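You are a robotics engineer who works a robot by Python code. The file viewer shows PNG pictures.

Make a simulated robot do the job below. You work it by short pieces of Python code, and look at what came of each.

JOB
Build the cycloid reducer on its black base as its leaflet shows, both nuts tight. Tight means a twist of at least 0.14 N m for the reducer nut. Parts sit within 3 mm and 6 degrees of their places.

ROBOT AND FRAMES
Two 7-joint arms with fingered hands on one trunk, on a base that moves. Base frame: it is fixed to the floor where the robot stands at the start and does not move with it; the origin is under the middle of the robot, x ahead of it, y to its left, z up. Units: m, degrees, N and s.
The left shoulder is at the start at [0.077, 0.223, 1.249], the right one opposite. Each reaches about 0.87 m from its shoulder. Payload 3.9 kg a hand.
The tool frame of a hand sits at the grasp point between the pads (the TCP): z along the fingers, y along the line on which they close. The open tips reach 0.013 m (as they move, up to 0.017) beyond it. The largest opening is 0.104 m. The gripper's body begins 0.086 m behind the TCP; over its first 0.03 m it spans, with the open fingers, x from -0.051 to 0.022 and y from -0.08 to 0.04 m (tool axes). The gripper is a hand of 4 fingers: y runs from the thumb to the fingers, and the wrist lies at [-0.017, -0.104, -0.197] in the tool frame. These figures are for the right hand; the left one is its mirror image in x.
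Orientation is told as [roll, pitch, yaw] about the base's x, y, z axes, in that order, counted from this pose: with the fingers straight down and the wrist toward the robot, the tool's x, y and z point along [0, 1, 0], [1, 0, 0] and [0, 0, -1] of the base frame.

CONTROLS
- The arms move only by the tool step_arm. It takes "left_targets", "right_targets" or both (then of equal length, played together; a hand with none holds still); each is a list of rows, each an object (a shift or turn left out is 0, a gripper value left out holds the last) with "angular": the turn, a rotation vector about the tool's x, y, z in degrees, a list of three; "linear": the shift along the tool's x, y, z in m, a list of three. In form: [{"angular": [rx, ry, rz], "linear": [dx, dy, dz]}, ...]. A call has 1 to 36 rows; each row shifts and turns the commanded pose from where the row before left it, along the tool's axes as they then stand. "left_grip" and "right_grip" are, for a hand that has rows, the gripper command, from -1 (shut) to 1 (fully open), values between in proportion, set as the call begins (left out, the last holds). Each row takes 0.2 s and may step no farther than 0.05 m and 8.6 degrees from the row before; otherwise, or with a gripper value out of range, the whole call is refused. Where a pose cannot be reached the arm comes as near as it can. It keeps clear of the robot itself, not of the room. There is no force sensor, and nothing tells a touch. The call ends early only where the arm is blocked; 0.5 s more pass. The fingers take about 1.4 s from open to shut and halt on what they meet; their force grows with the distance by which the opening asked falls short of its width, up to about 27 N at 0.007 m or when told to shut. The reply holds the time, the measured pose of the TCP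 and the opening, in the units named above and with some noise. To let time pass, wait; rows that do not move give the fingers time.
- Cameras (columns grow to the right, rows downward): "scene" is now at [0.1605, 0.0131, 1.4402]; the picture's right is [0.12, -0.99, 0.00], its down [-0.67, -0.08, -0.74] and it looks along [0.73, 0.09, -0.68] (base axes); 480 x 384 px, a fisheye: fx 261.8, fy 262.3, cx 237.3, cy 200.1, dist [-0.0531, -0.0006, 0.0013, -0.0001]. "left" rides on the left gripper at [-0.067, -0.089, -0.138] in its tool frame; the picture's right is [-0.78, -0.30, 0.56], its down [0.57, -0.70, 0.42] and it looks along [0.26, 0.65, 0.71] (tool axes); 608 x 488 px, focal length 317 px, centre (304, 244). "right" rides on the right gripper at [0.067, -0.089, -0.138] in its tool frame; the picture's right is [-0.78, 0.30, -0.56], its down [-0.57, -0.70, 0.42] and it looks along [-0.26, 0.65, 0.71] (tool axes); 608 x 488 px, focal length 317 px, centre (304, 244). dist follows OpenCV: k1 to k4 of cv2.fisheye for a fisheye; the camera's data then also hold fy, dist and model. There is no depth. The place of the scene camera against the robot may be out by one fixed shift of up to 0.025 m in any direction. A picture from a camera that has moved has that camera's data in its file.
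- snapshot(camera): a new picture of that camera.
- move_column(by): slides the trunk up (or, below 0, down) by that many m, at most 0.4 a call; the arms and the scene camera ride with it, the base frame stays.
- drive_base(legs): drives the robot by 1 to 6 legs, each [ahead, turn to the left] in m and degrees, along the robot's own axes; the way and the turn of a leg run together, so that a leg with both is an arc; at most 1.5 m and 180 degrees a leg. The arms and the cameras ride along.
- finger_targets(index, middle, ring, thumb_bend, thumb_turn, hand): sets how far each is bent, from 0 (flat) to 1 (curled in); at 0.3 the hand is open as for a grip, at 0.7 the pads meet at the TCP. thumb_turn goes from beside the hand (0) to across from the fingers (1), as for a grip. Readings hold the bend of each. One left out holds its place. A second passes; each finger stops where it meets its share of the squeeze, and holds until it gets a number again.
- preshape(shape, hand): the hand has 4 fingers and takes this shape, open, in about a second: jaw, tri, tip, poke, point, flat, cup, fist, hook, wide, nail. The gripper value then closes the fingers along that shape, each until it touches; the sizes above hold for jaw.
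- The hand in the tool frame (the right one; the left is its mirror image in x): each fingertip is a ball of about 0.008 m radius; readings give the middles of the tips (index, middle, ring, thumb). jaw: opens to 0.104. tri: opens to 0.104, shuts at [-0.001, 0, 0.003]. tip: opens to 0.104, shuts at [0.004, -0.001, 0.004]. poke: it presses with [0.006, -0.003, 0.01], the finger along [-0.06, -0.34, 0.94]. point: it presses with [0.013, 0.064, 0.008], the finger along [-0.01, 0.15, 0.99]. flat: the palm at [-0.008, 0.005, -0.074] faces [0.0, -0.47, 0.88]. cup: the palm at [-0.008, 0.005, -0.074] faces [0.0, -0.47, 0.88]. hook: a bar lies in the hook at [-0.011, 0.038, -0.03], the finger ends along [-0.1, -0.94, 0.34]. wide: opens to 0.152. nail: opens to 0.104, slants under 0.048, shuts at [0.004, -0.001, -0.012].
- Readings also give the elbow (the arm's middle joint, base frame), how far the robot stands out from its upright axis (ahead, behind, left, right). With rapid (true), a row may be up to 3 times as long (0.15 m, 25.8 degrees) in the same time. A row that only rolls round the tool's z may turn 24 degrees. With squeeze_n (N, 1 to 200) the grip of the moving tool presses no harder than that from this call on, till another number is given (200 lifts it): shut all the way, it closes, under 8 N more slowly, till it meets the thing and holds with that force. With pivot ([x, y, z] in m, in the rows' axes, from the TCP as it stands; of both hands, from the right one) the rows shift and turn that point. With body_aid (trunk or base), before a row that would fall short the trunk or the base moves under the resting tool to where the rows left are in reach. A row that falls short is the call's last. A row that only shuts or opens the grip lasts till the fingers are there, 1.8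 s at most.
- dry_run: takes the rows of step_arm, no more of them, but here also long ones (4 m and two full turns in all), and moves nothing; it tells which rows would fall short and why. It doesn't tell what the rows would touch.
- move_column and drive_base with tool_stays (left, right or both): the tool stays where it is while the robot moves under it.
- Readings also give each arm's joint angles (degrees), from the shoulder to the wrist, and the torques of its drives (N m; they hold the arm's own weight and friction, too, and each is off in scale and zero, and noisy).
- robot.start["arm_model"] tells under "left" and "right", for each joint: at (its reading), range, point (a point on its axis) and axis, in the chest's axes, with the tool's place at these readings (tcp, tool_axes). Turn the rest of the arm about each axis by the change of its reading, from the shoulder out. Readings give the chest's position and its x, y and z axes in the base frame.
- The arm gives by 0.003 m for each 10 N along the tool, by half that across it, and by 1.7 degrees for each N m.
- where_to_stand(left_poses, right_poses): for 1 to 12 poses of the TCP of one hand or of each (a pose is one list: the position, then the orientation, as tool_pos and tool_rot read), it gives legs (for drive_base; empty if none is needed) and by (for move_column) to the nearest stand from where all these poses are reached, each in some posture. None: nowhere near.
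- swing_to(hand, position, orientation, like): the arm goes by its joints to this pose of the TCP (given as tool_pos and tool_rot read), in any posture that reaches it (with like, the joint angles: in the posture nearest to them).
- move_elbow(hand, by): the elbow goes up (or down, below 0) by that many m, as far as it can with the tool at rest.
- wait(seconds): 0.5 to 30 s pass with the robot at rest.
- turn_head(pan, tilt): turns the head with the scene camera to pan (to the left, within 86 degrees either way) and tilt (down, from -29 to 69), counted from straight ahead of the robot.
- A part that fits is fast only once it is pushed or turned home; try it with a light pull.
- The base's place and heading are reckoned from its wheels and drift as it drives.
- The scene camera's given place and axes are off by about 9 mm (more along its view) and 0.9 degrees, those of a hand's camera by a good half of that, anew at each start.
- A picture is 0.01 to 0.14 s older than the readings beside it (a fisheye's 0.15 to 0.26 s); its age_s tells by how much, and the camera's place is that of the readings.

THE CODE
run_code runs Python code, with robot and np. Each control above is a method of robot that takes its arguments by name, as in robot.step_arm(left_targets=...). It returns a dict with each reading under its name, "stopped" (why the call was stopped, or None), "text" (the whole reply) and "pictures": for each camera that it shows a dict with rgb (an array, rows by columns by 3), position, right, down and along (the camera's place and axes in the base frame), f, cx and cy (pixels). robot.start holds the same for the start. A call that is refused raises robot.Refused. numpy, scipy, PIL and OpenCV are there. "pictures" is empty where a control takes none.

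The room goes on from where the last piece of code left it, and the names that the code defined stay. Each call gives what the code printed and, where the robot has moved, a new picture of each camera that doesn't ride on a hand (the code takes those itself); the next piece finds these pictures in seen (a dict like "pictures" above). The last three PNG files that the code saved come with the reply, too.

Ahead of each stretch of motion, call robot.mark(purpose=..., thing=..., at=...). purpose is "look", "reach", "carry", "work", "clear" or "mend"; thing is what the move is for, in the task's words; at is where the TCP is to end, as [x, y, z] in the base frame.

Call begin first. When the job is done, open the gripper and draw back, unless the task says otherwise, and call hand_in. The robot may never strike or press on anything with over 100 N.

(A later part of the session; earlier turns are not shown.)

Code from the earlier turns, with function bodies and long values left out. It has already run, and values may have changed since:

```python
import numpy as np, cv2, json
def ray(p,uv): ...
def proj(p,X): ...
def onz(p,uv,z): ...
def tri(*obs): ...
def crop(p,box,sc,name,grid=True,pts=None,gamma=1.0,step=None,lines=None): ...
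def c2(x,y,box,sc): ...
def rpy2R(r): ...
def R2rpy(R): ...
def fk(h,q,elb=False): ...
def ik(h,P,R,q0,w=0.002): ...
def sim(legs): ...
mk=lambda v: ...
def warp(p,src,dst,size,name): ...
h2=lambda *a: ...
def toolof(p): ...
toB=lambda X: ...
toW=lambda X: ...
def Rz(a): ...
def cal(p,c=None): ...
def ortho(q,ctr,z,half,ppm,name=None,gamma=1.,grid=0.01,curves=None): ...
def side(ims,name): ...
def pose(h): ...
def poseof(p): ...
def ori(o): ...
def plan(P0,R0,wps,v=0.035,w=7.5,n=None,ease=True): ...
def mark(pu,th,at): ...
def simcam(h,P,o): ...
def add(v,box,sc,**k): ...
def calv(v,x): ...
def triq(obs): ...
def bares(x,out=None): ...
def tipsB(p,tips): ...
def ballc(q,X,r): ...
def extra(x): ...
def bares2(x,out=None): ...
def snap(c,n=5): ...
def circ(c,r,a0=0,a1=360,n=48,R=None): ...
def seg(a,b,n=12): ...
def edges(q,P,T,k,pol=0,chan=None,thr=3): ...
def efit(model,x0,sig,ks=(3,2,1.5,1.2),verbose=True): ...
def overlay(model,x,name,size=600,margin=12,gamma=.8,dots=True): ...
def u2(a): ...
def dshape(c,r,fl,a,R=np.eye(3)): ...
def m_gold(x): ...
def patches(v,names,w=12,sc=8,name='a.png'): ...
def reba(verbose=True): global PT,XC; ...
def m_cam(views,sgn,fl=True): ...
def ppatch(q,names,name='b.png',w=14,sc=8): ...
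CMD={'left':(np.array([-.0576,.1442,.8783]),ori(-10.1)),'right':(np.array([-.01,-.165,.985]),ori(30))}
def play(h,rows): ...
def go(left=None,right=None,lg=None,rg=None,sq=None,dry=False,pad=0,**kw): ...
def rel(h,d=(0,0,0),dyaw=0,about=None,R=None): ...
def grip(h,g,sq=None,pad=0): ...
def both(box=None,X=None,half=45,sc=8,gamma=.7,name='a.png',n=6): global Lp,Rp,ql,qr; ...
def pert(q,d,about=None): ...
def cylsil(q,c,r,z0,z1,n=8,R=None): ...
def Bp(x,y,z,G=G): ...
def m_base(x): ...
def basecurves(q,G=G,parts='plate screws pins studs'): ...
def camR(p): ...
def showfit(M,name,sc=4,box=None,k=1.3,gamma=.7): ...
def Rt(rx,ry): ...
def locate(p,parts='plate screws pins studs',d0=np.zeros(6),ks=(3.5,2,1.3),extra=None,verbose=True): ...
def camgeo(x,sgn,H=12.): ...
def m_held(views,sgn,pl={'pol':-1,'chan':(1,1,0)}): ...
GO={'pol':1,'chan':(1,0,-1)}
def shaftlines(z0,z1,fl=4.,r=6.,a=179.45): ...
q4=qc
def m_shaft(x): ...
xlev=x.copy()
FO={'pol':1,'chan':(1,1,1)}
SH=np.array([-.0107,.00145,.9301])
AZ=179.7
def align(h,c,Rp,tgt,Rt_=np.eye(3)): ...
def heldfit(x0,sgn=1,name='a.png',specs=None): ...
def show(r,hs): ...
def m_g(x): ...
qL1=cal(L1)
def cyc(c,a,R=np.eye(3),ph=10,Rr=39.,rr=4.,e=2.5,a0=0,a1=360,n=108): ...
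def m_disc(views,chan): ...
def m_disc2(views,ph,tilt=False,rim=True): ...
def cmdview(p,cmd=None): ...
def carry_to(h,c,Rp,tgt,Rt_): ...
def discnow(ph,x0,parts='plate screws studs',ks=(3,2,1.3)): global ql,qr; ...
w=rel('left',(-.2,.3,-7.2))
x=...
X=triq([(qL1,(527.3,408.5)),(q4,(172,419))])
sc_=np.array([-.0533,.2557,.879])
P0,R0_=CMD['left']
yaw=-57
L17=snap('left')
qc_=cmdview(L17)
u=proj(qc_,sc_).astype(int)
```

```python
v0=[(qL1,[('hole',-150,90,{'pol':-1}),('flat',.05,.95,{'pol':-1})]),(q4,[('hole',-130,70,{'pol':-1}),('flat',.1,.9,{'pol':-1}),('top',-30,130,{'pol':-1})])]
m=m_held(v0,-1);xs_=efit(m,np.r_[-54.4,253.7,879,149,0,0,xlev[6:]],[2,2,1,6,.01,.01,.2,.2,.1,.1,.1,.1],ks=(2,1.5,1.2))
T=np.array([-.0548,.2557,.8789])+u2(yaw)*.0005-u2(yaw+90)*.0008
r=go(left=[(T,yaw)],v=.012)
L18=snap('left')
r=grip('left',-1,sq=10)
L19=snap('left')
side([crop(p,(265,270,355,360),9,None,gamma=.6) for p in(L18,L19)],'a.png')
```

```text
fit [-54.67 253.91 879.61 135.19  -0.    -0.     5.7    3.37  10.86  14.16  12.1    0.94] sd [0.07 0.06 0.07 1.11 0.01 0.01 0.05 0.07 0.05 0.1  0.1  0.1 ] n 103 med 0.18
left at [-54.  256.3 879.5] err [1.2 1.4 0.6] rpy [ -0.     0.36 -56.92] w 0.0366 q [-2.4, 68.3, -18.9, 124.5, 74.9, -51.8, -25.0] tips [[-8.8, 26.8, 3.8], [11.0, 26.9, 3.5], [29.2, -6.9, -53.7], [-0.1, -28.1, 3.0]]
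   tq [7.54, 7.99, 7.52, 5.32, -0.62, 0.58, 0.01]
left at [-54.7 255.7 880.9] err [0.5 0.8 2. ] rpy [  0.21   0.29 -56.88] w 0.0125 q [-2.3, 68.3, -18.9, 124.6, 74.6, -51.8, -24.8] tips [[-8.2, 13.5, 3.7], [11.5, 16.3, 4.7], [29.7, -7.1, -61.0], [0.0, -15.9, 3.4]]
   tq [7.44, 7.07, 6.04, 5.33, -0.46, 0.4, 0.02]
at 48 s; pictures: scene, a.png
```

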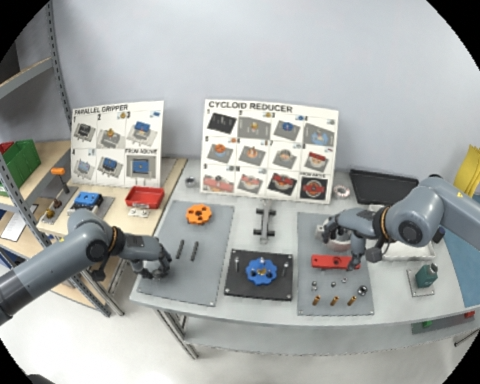

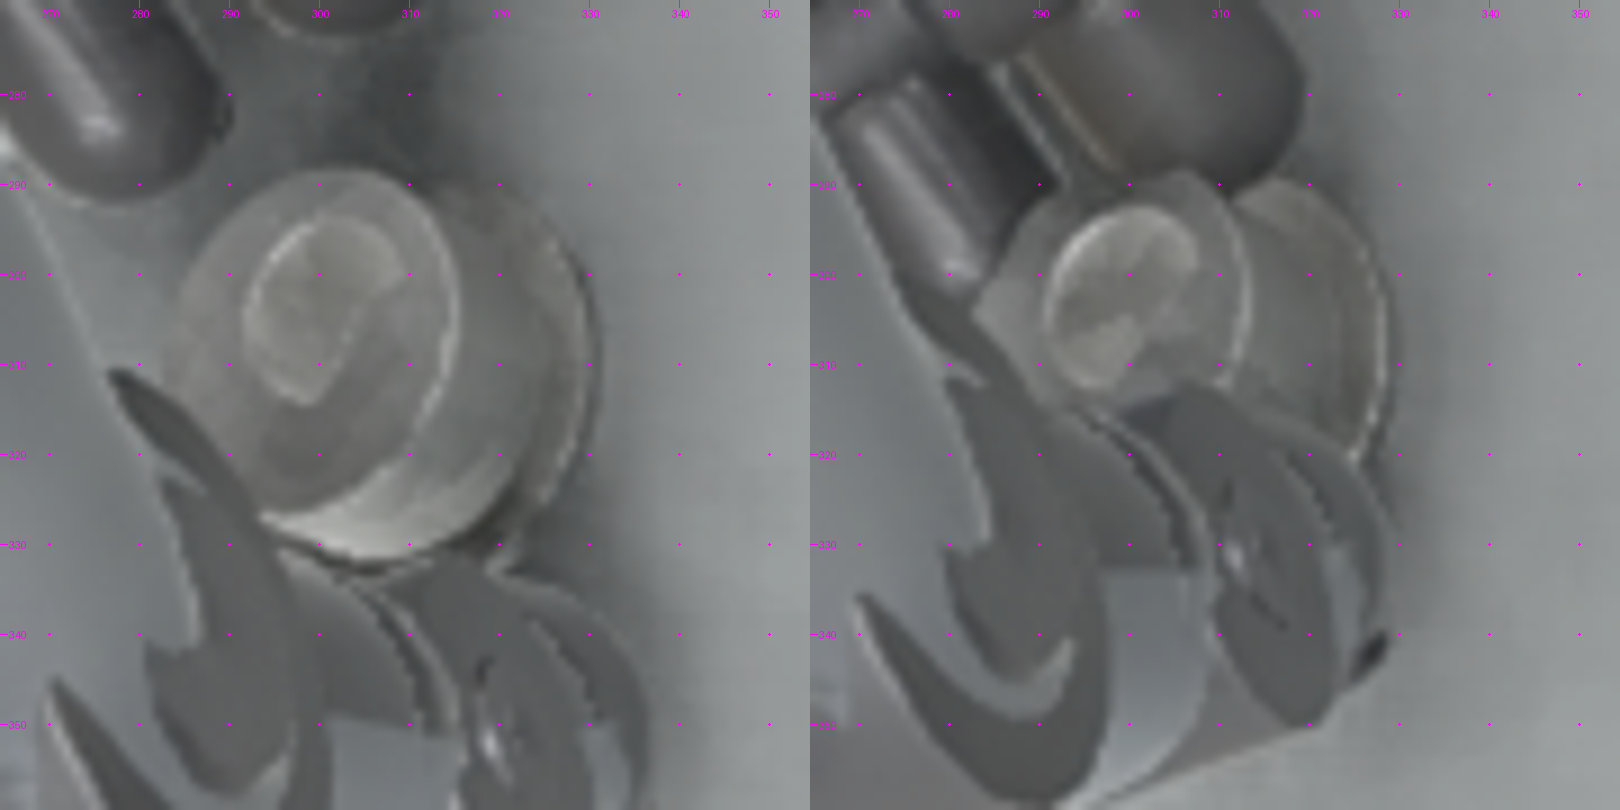

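```python
P0,R0_=CMD['left']; hubc=P0+R0_@np.array([.0003,.001,.001])
w=carry_to('left',hubc,Rz(148.5),SH*[1,1,0]+[-.0005,.0025+.0005,.948],Rz(AZ))
mark('carry','silver cam',w[0])
r=go(left=[(P0+[0,0,.02],R0_),(P0+[.008,-.035,.072],-52),(w[0]+[-.006,.045,.018],-32),w],v=.028,w=6)
L20,R20=both(X=SH+[0,0,.012],half=40,sc=10,gamma=.7,name='b.png',n=8)
ql=locate(L20,'plate screws studs',d0=[0,0,0,0,-.15,0]);qr=locate(R20,'plate screws studs',d0=[0,0,0,0,-.3,0])
side([ortho(q,SH[:2],.9485,.025,14,gamma=.7) for q in(ql,qr)],'a.png')
```

```text
left at [-10.8   4.5 949.1] err [ 1.5 -0.1  0.1] rpy [  0.1   -0.13 -25.85] w 0.0127 q [30.1, 33.6, -52.5, 123.2, 19.8, -80.6, 45.2] tips [[-8.2, 13.5, 3.7], [11.2, 15.6, 4.1], [29.6, -5.6, -63.6], [-1.2, -16.3, 3.1]]
   tq [11.66, 1.23, 6.29, 7.47, -1.18, 0.59, -0.01]
left view shift [-0.21 -1.94  1.7  -0.15 -0.16 -0.09] n 158 inl 122 med 0.13
right view shift [-0.46 -1.28  1.04  0.04 -0.16 -0.11] n 150 inl 111 med 0.16
at 51 s; pictures: scene, b.png, a.png
```

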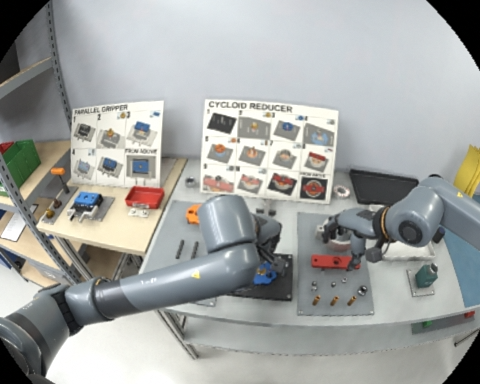

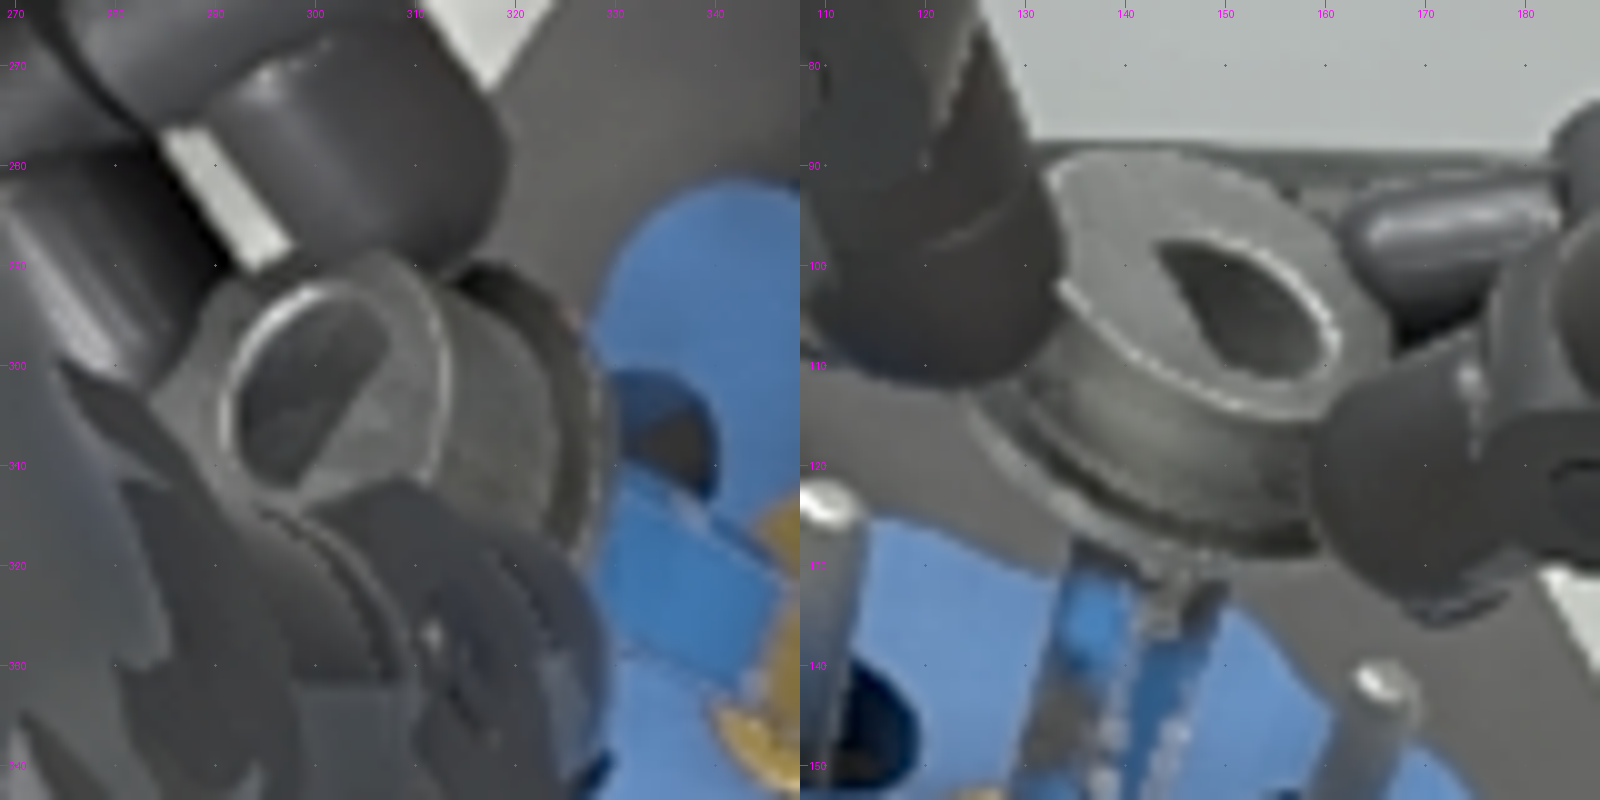

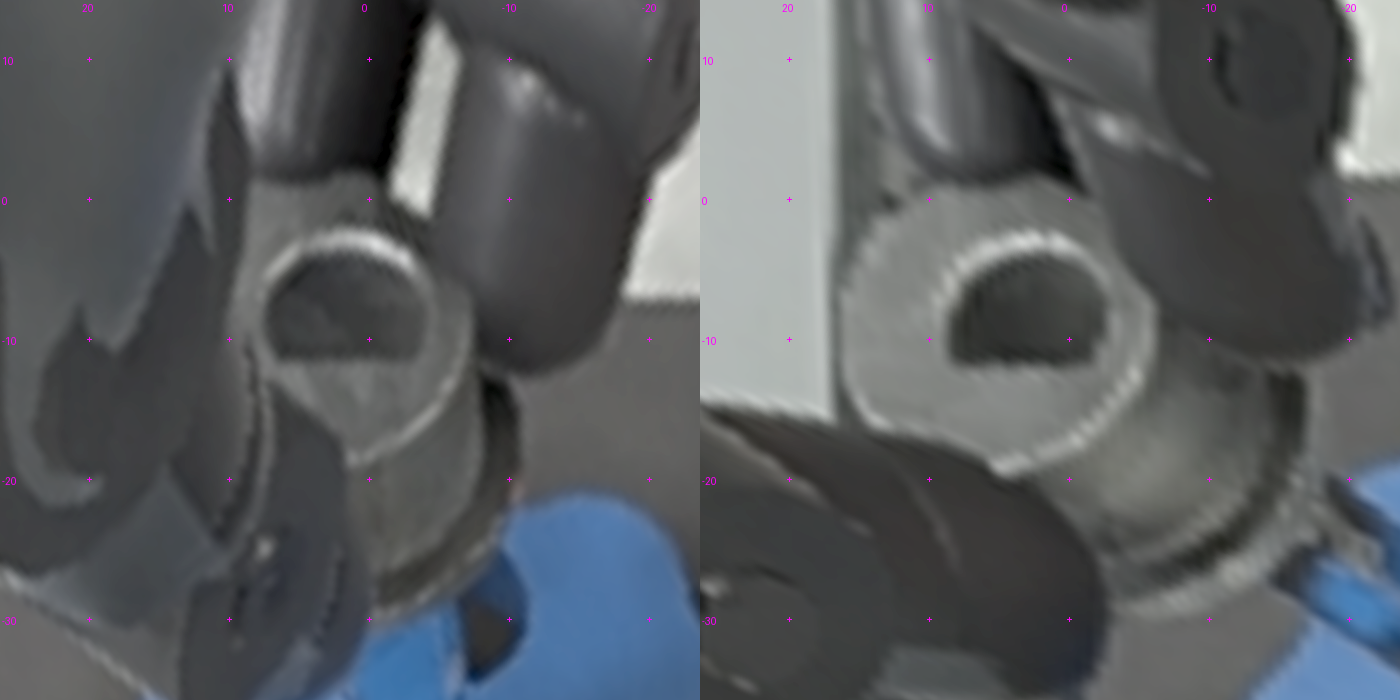

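```python
HS={'pol':-1};TS={'pol':1}
sps=[[('hole',-120,120,HS),('flat',.1,.9,HS),('foot',200,280,FO),('fl1',195,225,GO),('top',-25,-8,{'pol':-1})],
     [('hole',-120,120,HS),('flat',.05,.95,HS),('top',30,130,TS),('foot',190,290,FO),('fl1',225,250,GO)]]
x=heldfit([-9.3,1.0,950.5,180,0,0],sgn=-1,specs=sps)
```

```text
fit [ -9.93   1.6  950.54 178.47  -1.21   6.17   5.67   3.38  11.02  14.18  12.17   0.95] sd [0.07 0.04 0.07 1.15 0.36 0.59 0.03 0.07 0.04 0.05 0.08 0.08] n 131 med 0.12
top [ -9.928    1.605  950.5417] bottom [-11.2365   1.348  938.4415] shaft [-10.7    1.45 930.1 ]
at 51 s; pictures: a.png
```

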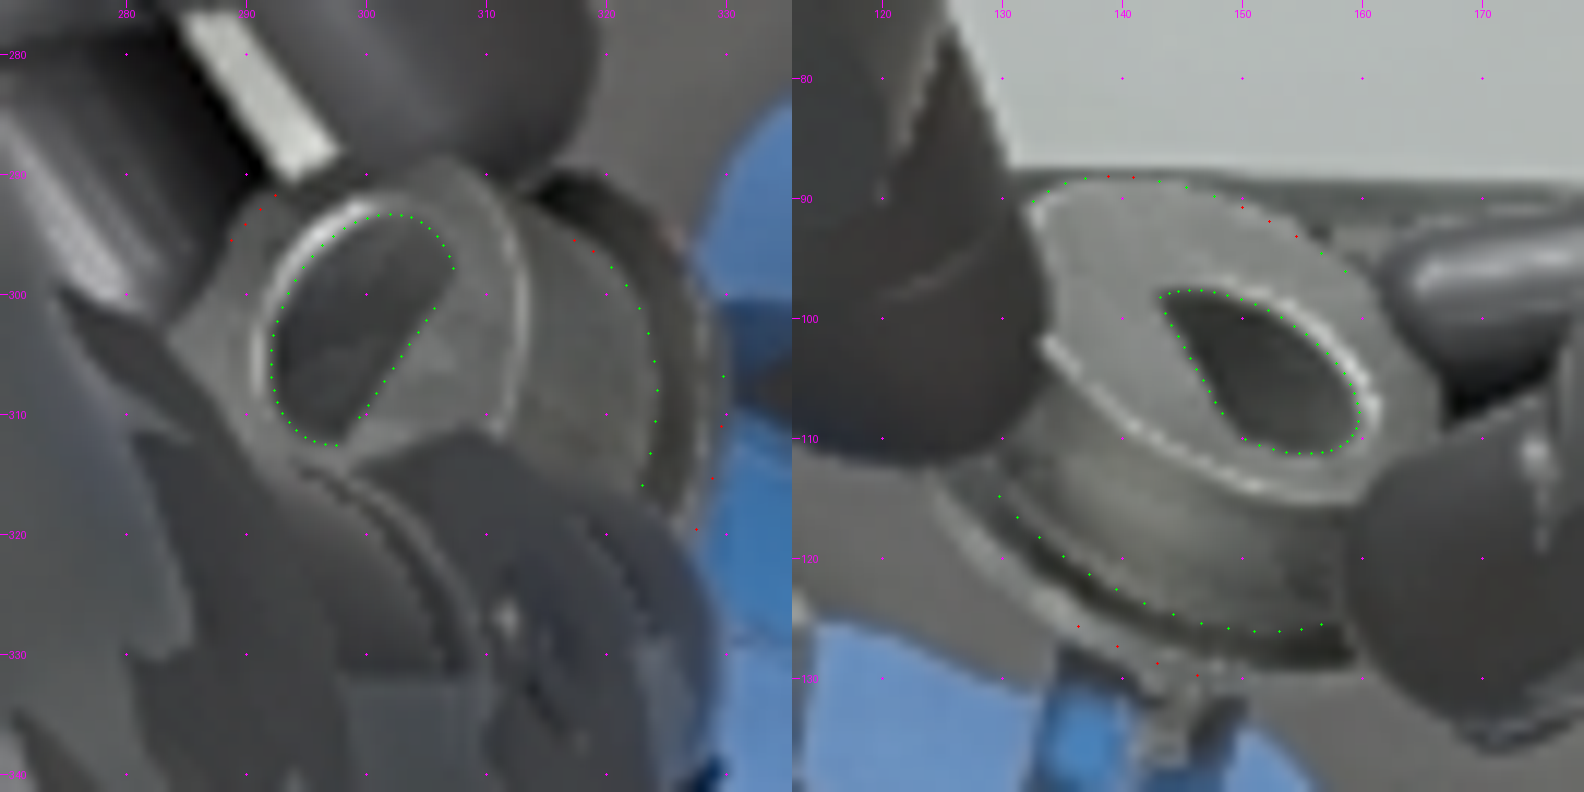

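```python
c,R,a,hub,dn=camgeo(x,-1);bot=c+dn*x[10]
w=align('left',bot,R@Rz(a),SH+[0,0,.0025],Rz(AZ))
mark('carry','silver cam',w[0])
r=go(left=[w],n=3)
def camnow(x0,sgn=-1,sp=None):
    global ql,qr
    both(X=SH+[0,0,.005],half=40,sc=10,name='b.png',n=8)
    ql=locate(Lp,'plate screws studs',d0=[0,0,0,0,-.15,0]);qr=locate(Rp,'plate screws studs',d0=[0,0,0,0,-.3,0])
    return heldfit(x0,sgn=sgn,specs=sp or sps)
x=camnow([-10.7,1.45,944.7,180,0,0])
```

```text
left at [-11.3   3.1 944.4] err [ 1.7 -1.4  1.2] rpy [  3.76  -4.92 -24.62] w 0.0124 q [28.2, 33.9, -56.2, 123.8, 9.8, -78.7, 47.9] tips [[-8.2, 13.5, 3.7], [11.2, 15.6, 4.1], [29.6, -5.6, -63.6], [-0.5, -15.9, 2.4]]
   tq [11.15, 0.22, 5.58, 7.51, -1.28, 0.51, 0.02]
left view shift [-0.63 -0.49  1.08 -0.06 -0.17 -0.07] n 153 inl 137 med 0.11
right view shift [-0.2  -1.28  0.75 -0.01 -0.2  -0.16] n 143 inl 107 med 0.16
fit [-10.92   1.68 945.52 180.32   0.75  -0.11   5.69   3.42  11.    14.22  12.26   1.  ] sd [0.07 0.05 0.07 1.1  0.37 0.61 0.03 0.07 0.04 0.05 0.08 0.08] n 131 med 0.13
top [-10.9157   1.6807 945.5155] bottom [-10.8922   1.8414 933.2582] shaft [-10.7    1.45 930.1 ]
at 52 s; pictures: scene, b.png, a.png
```

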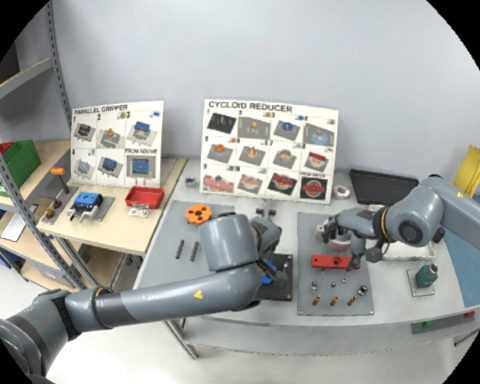

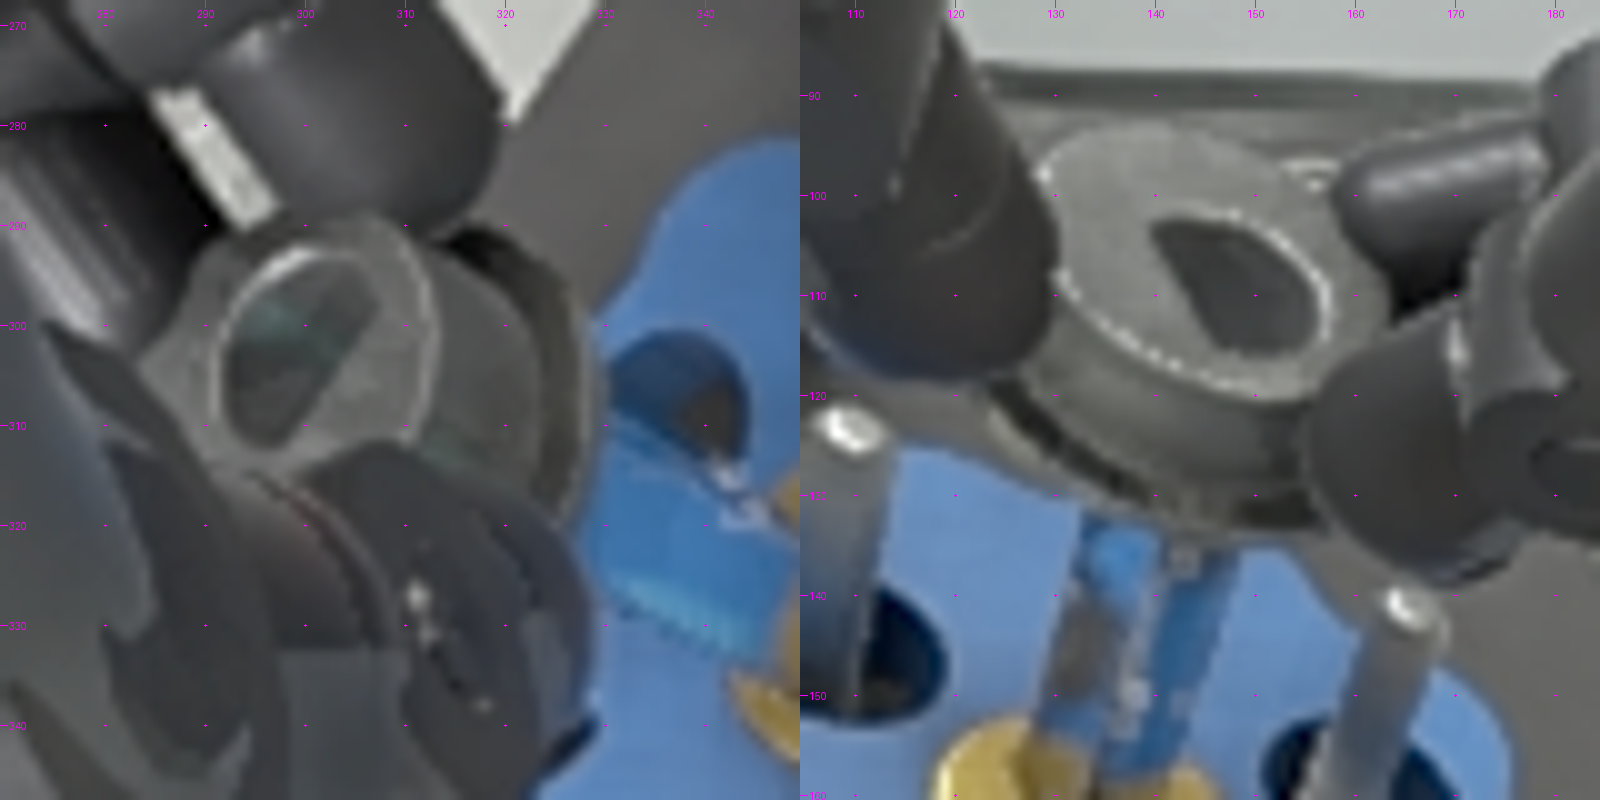

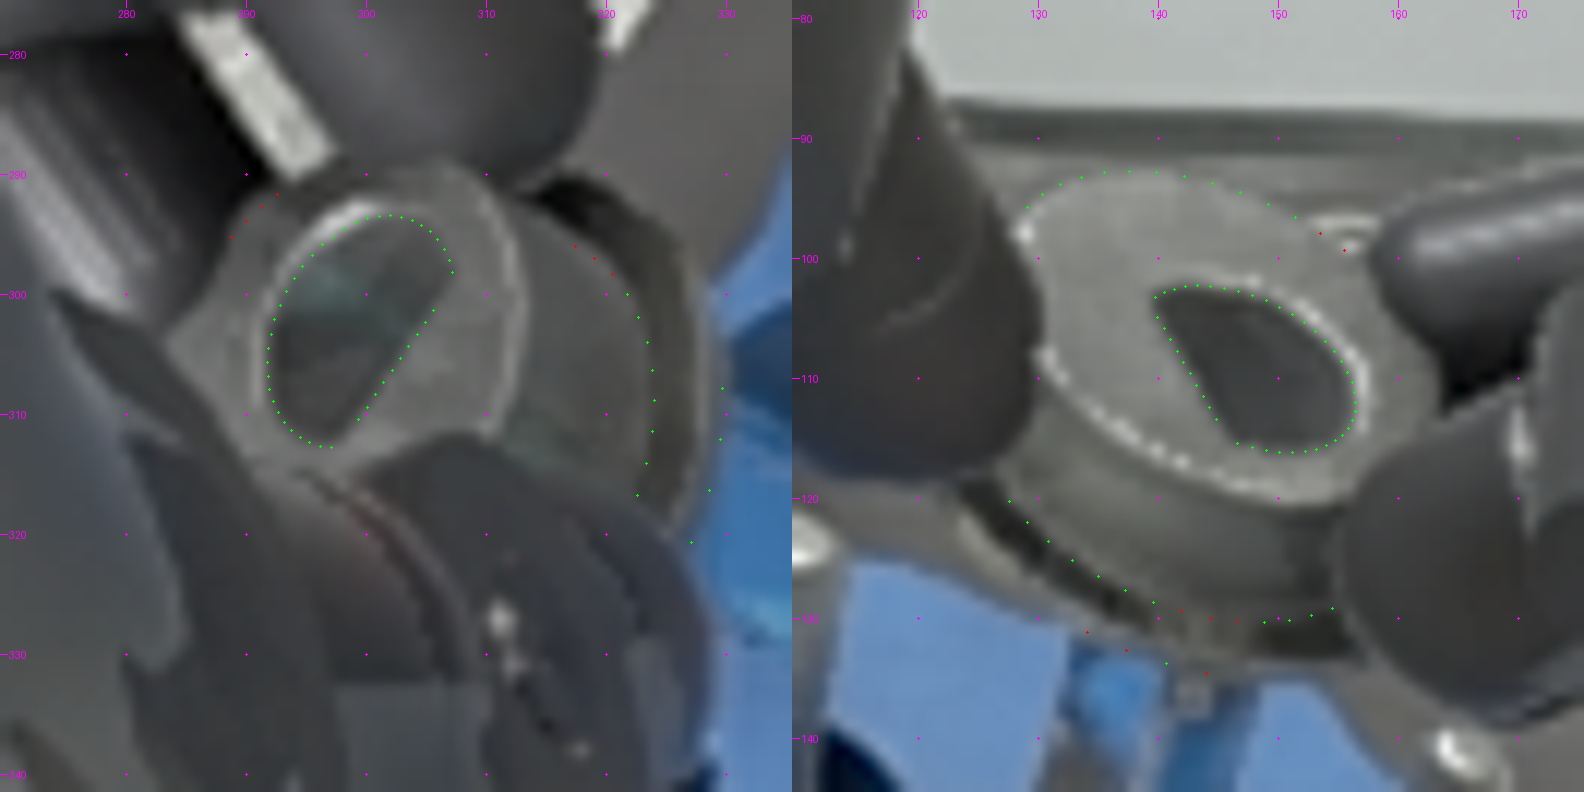

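```python
w=rel('left',(.1,-.2,-8));r=go(left=[w],n=5)
x=camnow([-10.8,1.6,938,180,0,0])
```

```text
left at [-12.3   2.9 936.5] err [ 0.5 -1.4  1.3] rpy [  3.65  -4.82 -24.58] w 0.0121 q [27.5, 33.9, -56.8, 122.9, 9.0, -77.5, 48.0] tips [[-8.2, 13.5, 3.7], [11.2, 15.6, 4.1], [29.6, -5.6, -63.6], [-0.5, -15.9, 2.4]]
   tq [11.37, 0.54, 5.81, 7.44, -1.38, 0.14, -0.03]
left view shift [ 0.51 -0.4  -0.35  0.04 -0.25 -0.1 ] n 152 inl 137 med 0.11
right view shift [-0.33 -1.11  0.83  0.01 -0.2  -0.18] n 140 inl 114 med 0.15
fit [-10.74   1.87 936.09 178.04  -1.2    1.18   5.65   3.45  11.01  14.18  12.18   0.94] sd [0.08 0.05 0.08 1.67 0.4  0.61 0.03 0.08 0.04 0.05 0.08 0.08] n 120 med 0.12
top [-10.742    1.8726 936.0929] bottom [-10.9937   1.6176 923.9136] shaft [-10.7    1.45 930.1 ]
at 53 s; pictures: scene, b.png, a.png
```

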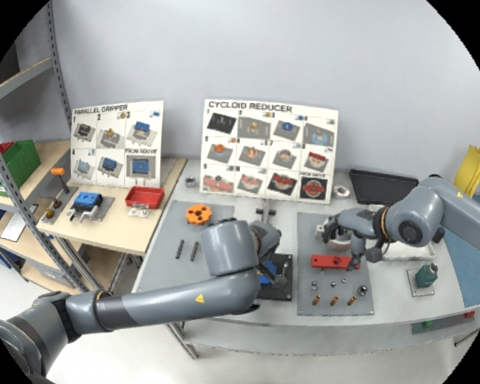

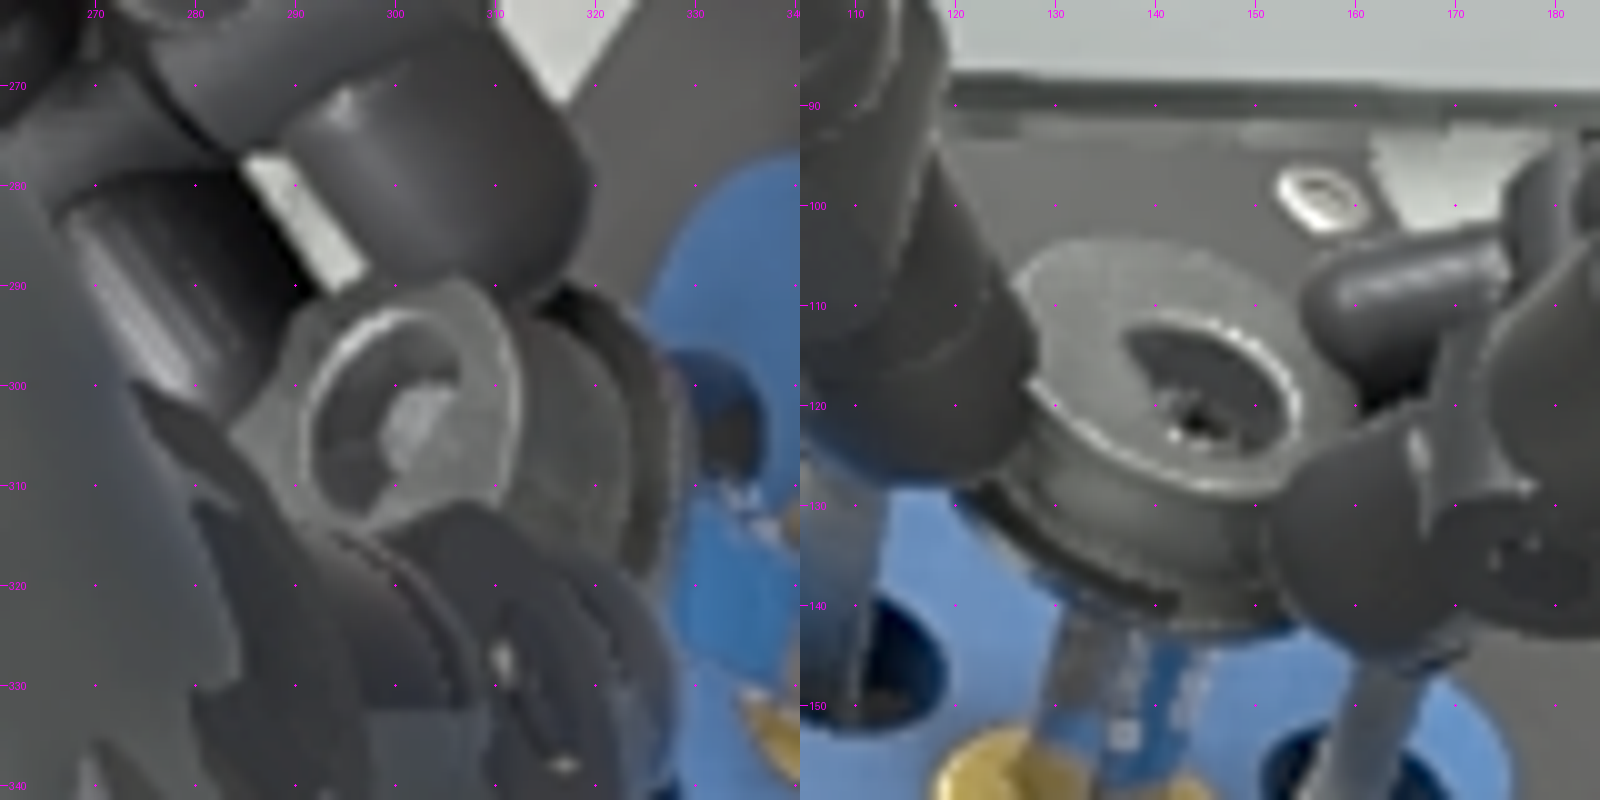

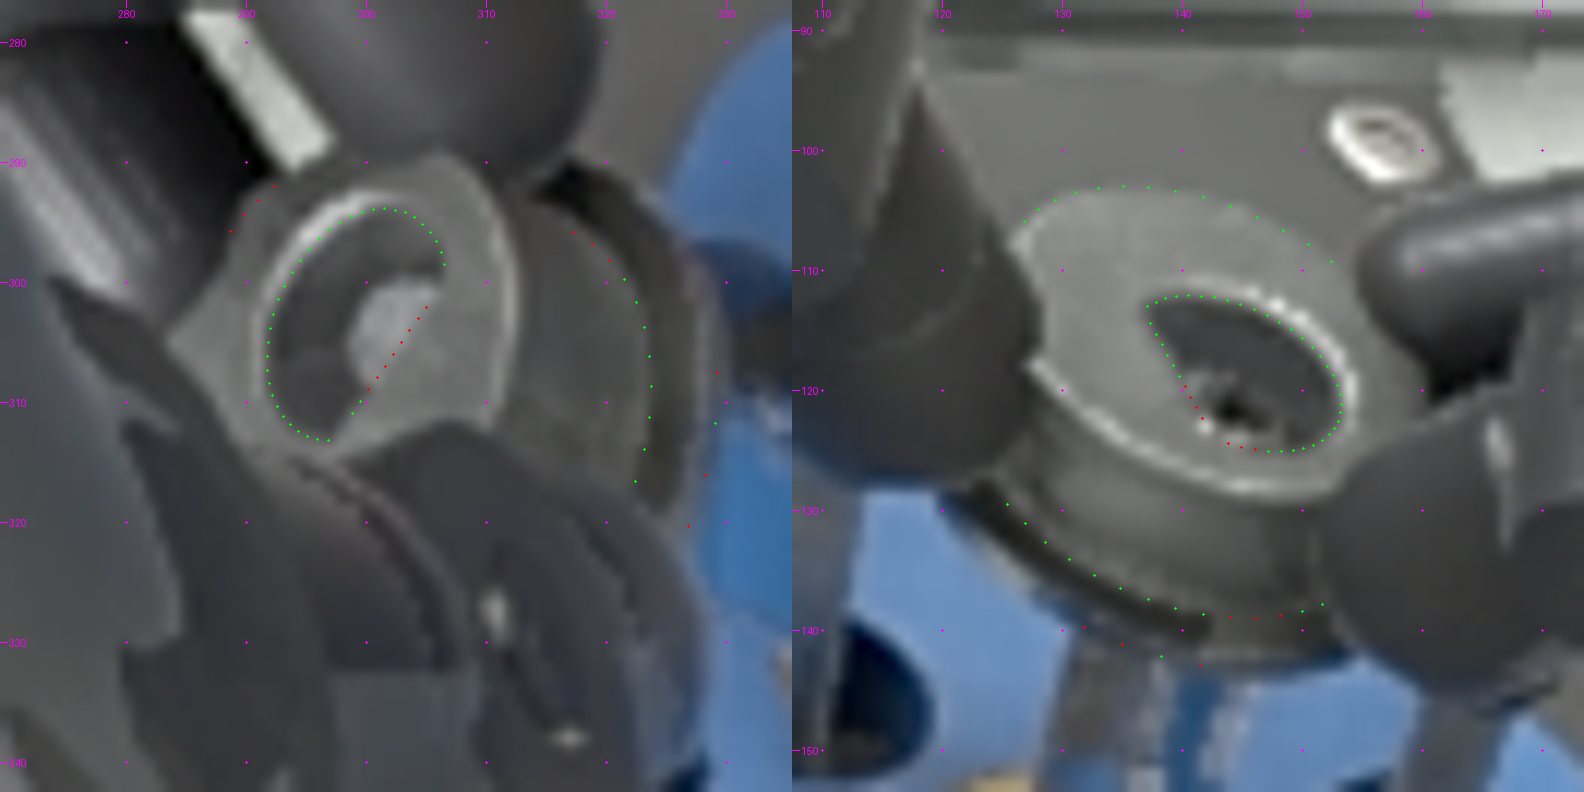

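```python
w=rel('left',(0,0,-12.3))
mark('carry','silver cam',w[0])
r=go(left=[w],v=.005)
mark('clear','silver cam',w[0])
r=grip('left',-0.35)
both(X=SH+[0,0,-.025],half=57,sc=7,name='a.png',n=5)
ql=locate(Lp,'plate screws studs',d0=[0,0,0,0,-.15,0]);qr=locate(Rp,'plate screws studs',d0=[0,0,0,0,-.3,0])
ims=[]
for q in(ql,qr):
    u=proj(q,SH-[0,0,.03]).astype(int);ims.append(crop(q,(u[0]-35,u[1]-35,u[0]+35,u[1]+35),11,None,gamma=.7,lines=[proj(q,circ([-.0107,.0039,.9015],.011)[0]),proj(q,circ([-.0107,.0039,.8893],.0141)[0])]))
side(ims,'b.png')
```

```text
left at [-11.4   1.8 923.7] err [ 1.4 -2.5  0.7] rpy [  3.73  -4.96 -24.59] w 0.0124 q [26.5, 33.9, -57.5, 121.7, 7.7, -75.7, 48.2] tips [[-8.2, 13.5, 3.7], [10.3, 16.8, 4.4], [29.6, -5.6, -63.6], [-1.5, -16.3, 3.1]]
   tq [10.87, 1.83, 5.55, 7.09, -1.23, 0.0, -0.03]
left at [-11.7   3.4 923. ] err [ 1.1 -0.9  0.1] rpy [  3.7   -4.9  -24.61] w 0.0331 q [26.5, 34.0, -57.5, 121.8, 7.7, -75.7, 48.2] tips [[-9.3, 24.6, 4.1], [11.0, 25.4, 4.3], [29.5, -7.0, -54.2], [0.1, -26.0, 2.2]]
   tq [11.51, 0.11, 5.66, 7.68, -1.28, 0.44, 0.02]
left view shift [-0.55  0.09  0.72  0.08 -0.25 -0.05] n 150 inl 127 med 0.14
right view shift [-0.4  -1.18  1.   -0.05 -0.19 -0.17] n 157 inl 124 med 0.16
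at 56 s; pictures: scene, a.png, b.png
```

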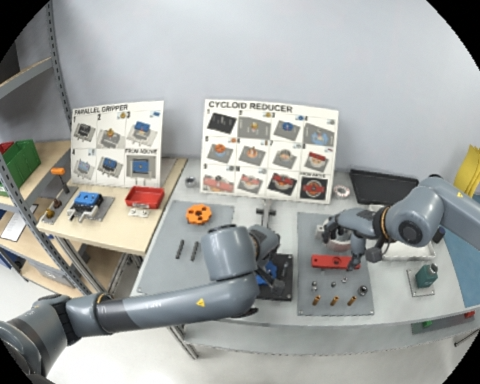

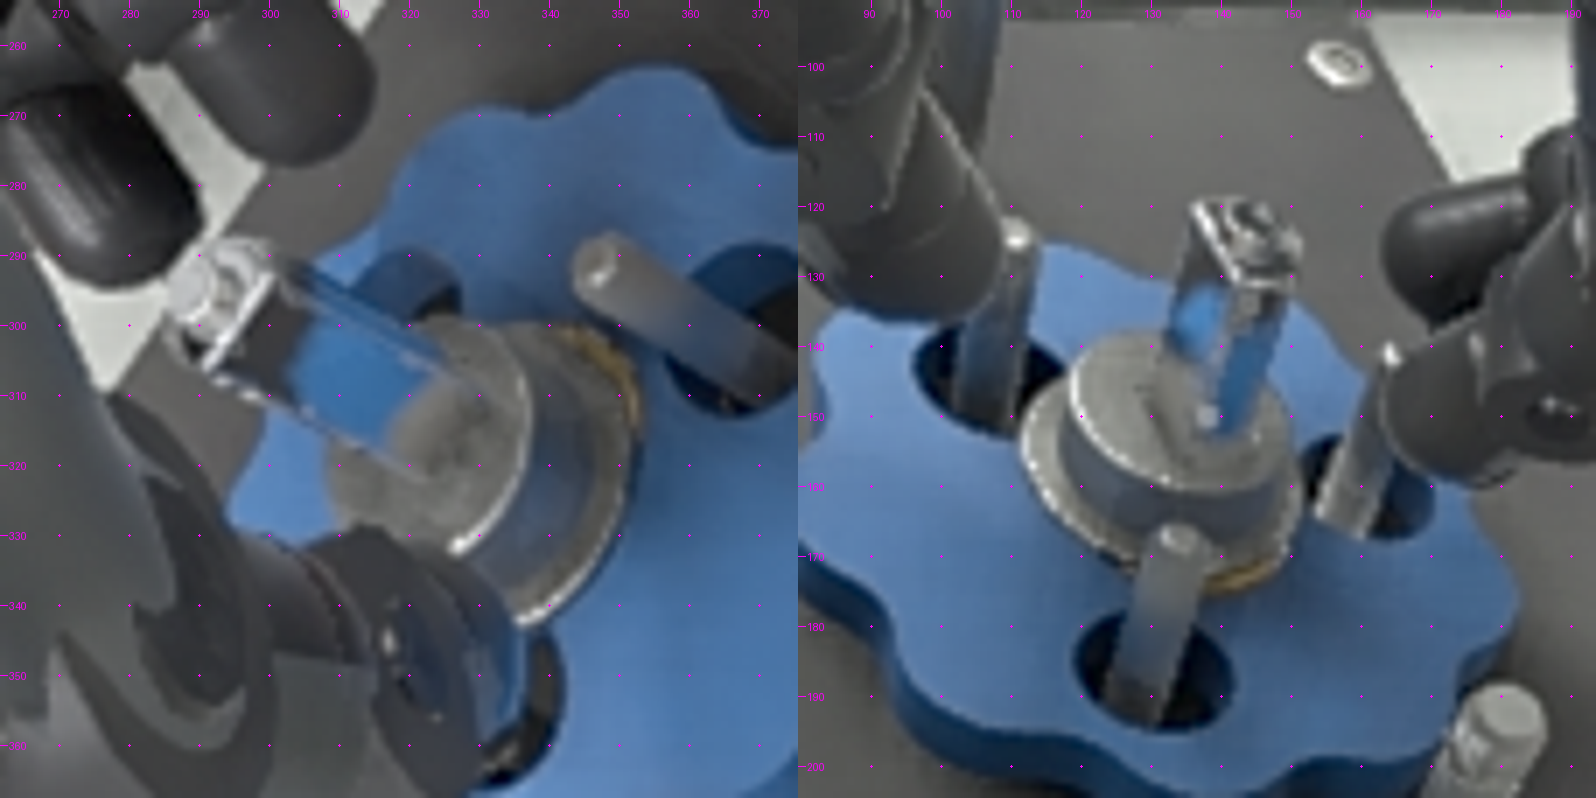

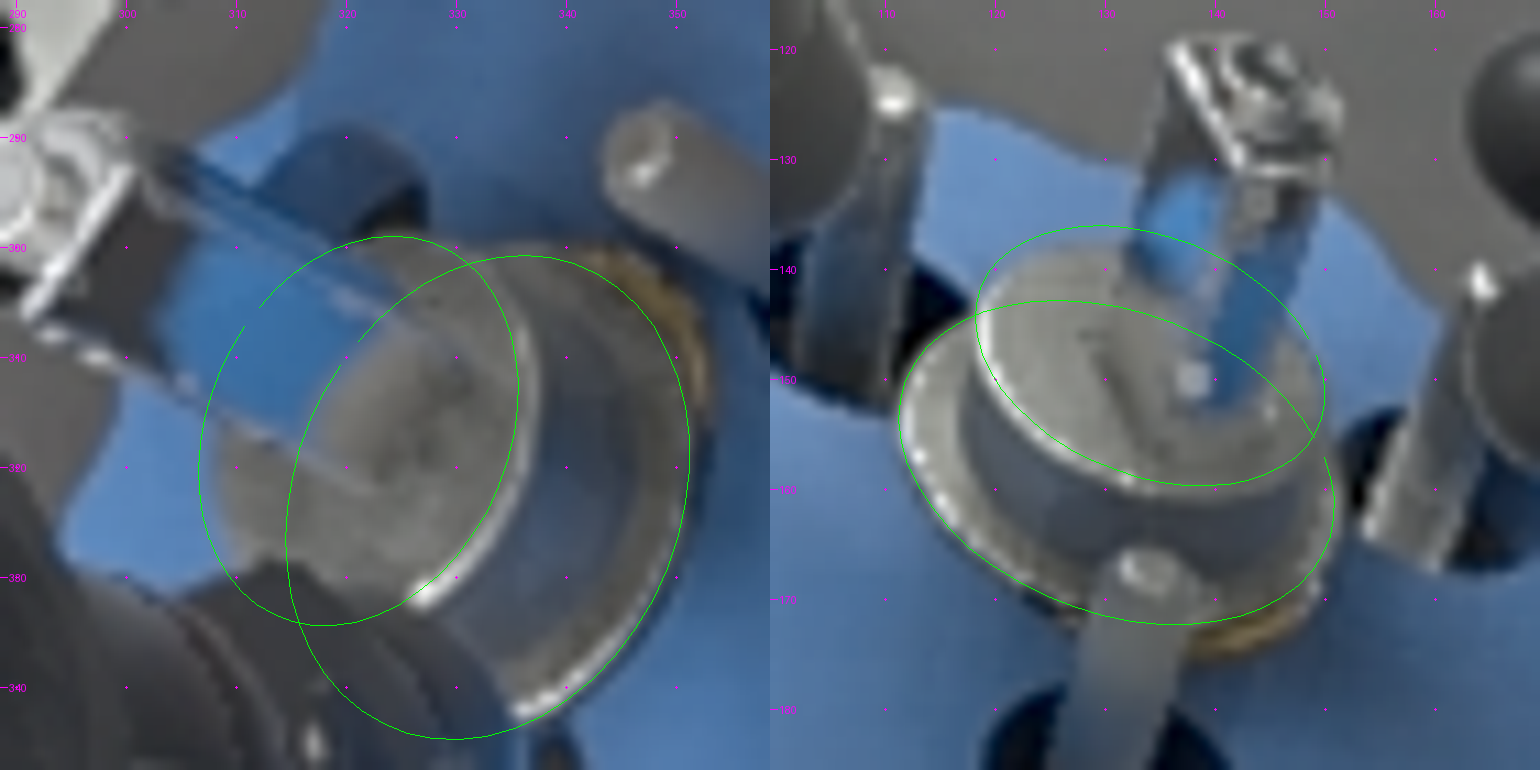

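```python
oc=np.array([.158,.1922,.8862]); yaw=-44.0
mark('reach','orange disc',oc)
P0=CMD['left'][0]
r=go(left=[(P0+[0,.002,.035],[2,-3,-26]),(P0+[.045,.07,.05],-32),(oc+[-.015,-.015,.06],-42),(oc+[0,0,.035],yaw)],lg=.92,v=.033)
L21=snap('left');qc_=cmdview(L21);m=m_disc2([qc_],-10);x=efit(m,[157.5,192,885.3,-34,0,0],[3,3,3,3,.3,.3],ks=(5,3,2,1.3))
showfit(m(x),'a.png',7);
```

```text
left at [158.6 192.6 921.8] err [0.6 0.4 0.6] rpy [  0.1    0.18 -43.95] w 0.0942 q [38.9, 44.2, -35.6, 87.4, 64.7, -60.3, -12.1] tips [[-12.4, 53.1, 5.7], [11.3, 58.1, 3.1], [29.5, -7.0, -54.2], [0.5, -58.5, 1.3]]
   tq [17.74, 5.94, 7.43, 5.53, -0.78, 0.65, -0.01]
fit [157.44 194.08 885.89 -33.98   0.02  -0.27] sd [0.11 0.03 0.18 0.07 0.13 0.13] n 205 med 0.14
at 59 s; pictures: scene, a.png
```

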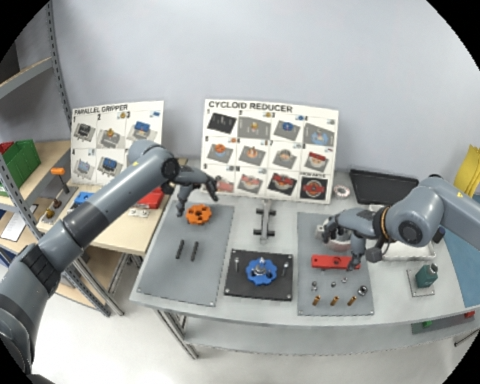

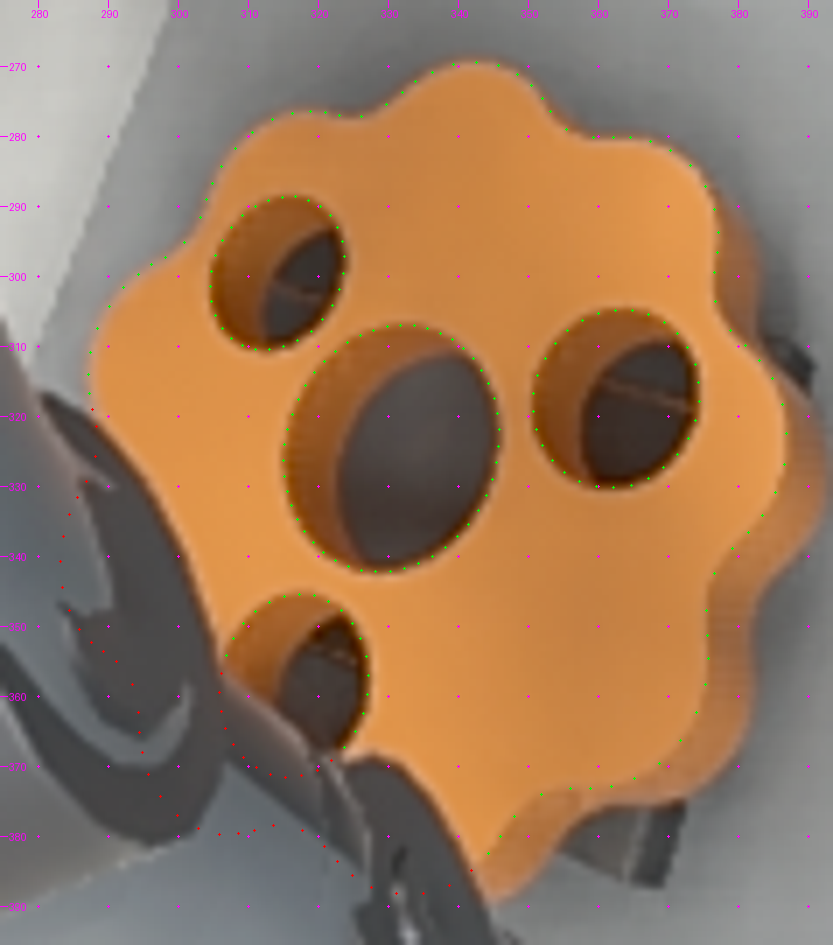

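```python
yaw=x[3]-10; T=x[:3]/1000+u2(yaw)*.000-u2(yaw+90)*.0003+[0,0,.0004]
r=go(left=[(T,yaw)],v=.012)
r=grip('left',-1,sq=14)
L22=snap('left');qc_=cmdview(L22);m=m_disc2([qc_],-10);x=efit(m,x,[3,3,3,3,3,3],ks=(5,3,2,1.3))
showfit(m(x),'c.png',5)
HUB2=np.array([-.0107,.00395,0])
if abs(x[4])<3 and abs(x[5])<3 and 0.055<r['left_width']<0.068:
    w=carry_to('left',x[:3]/1000,Rz(x[3]),HUB2+[-.001,.0008,.944],Rz(-.55))
    P0,R0_=CMD['left']
    mark('carry','orange disc',w[0])
    r=go(left=[(P0+[0,0,.02],R0_),(P0+[-.03,-.03,.066],-38),(w[0]+[.03,.04,.012],-17),w],v=.03,w=6)
    x=discnow(-10,[-10.7,3.95,944.5,-.5,0,0],ks=(5,3,2,1.3))
```

```text
left at [158.6 193.6 887.3] err [ 1.4 -0.3  1. ] rpy [  0.08   0.18 -43.89] w 0.0942 q [37.4, 42.4, -36.9, 84.2, 63.7, -57.0, -14.4] tips [[-12.4, 53.1, 5.7], [11.3, 58.1, 3.1], [29.5, -7.0, -54.2], [0.5, -58.5, 1.3]]
   tq [17.41, 5.68, 7.43, 6.35, -0.67, 0.55, 0.06]
left at [158.6 193.4 887.2] err [ 1.4 -0.4  0.9] rpy [  0.08   0.19 -43.9 ] w 0.0611 q [37.4, 42.4, -36.9, 84.2, 63.7, -57.0, -14.4] tips [[-10.0, 38.6, 4.7], [11.6, 41.9, 4.2], [29.7, -6.8, -55.5], [-0.2, -38.6, 3.4]]
   tq [16.99, 6.18, 7.45, 6.23, -0.63, 0.71, 0.01]
fit [157.3  194.22 885.33 -32.36  -0.19   0.13] sd [0.13 0.04 0.17 0.08 0.15 0.13] n 170 med 0.17
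left at [-10.9   4.8 946.5] err [0.7 0.3 1.5] rpy [ -0.09  -0.03 -12.48] w 0.0608 q [29.3, 29.7, -54.4, 121.5, 11.2, -87.8, 57.1] tips [[-9.2, 37.8, 3.7], [10.8, 40.8, 3.4], [30.4, -4.7, -63.5], [-0.2, -38.6, 3.4]]
   tq [12.46, -0.06, 5.71, 7.4, -1.24, 0.46, 0.0]
left view shift [-0.18 -0.06 -0.1   0.16 -0.47  0.04] n 136 inl 105 med 0.14
right view shift [-0.42 -1.45  0.91 -0.01 -0.18 -0.18] n 135 inl 104 med 0.17
fit [-10.91   4.76 944.1   -0.7    0.6   -1.09] sd [0.04 0.03 0.05 0.06 0.07 0.08] n 325 med 0.18
at 65 s; pictures: scene, c.png, b.png
```

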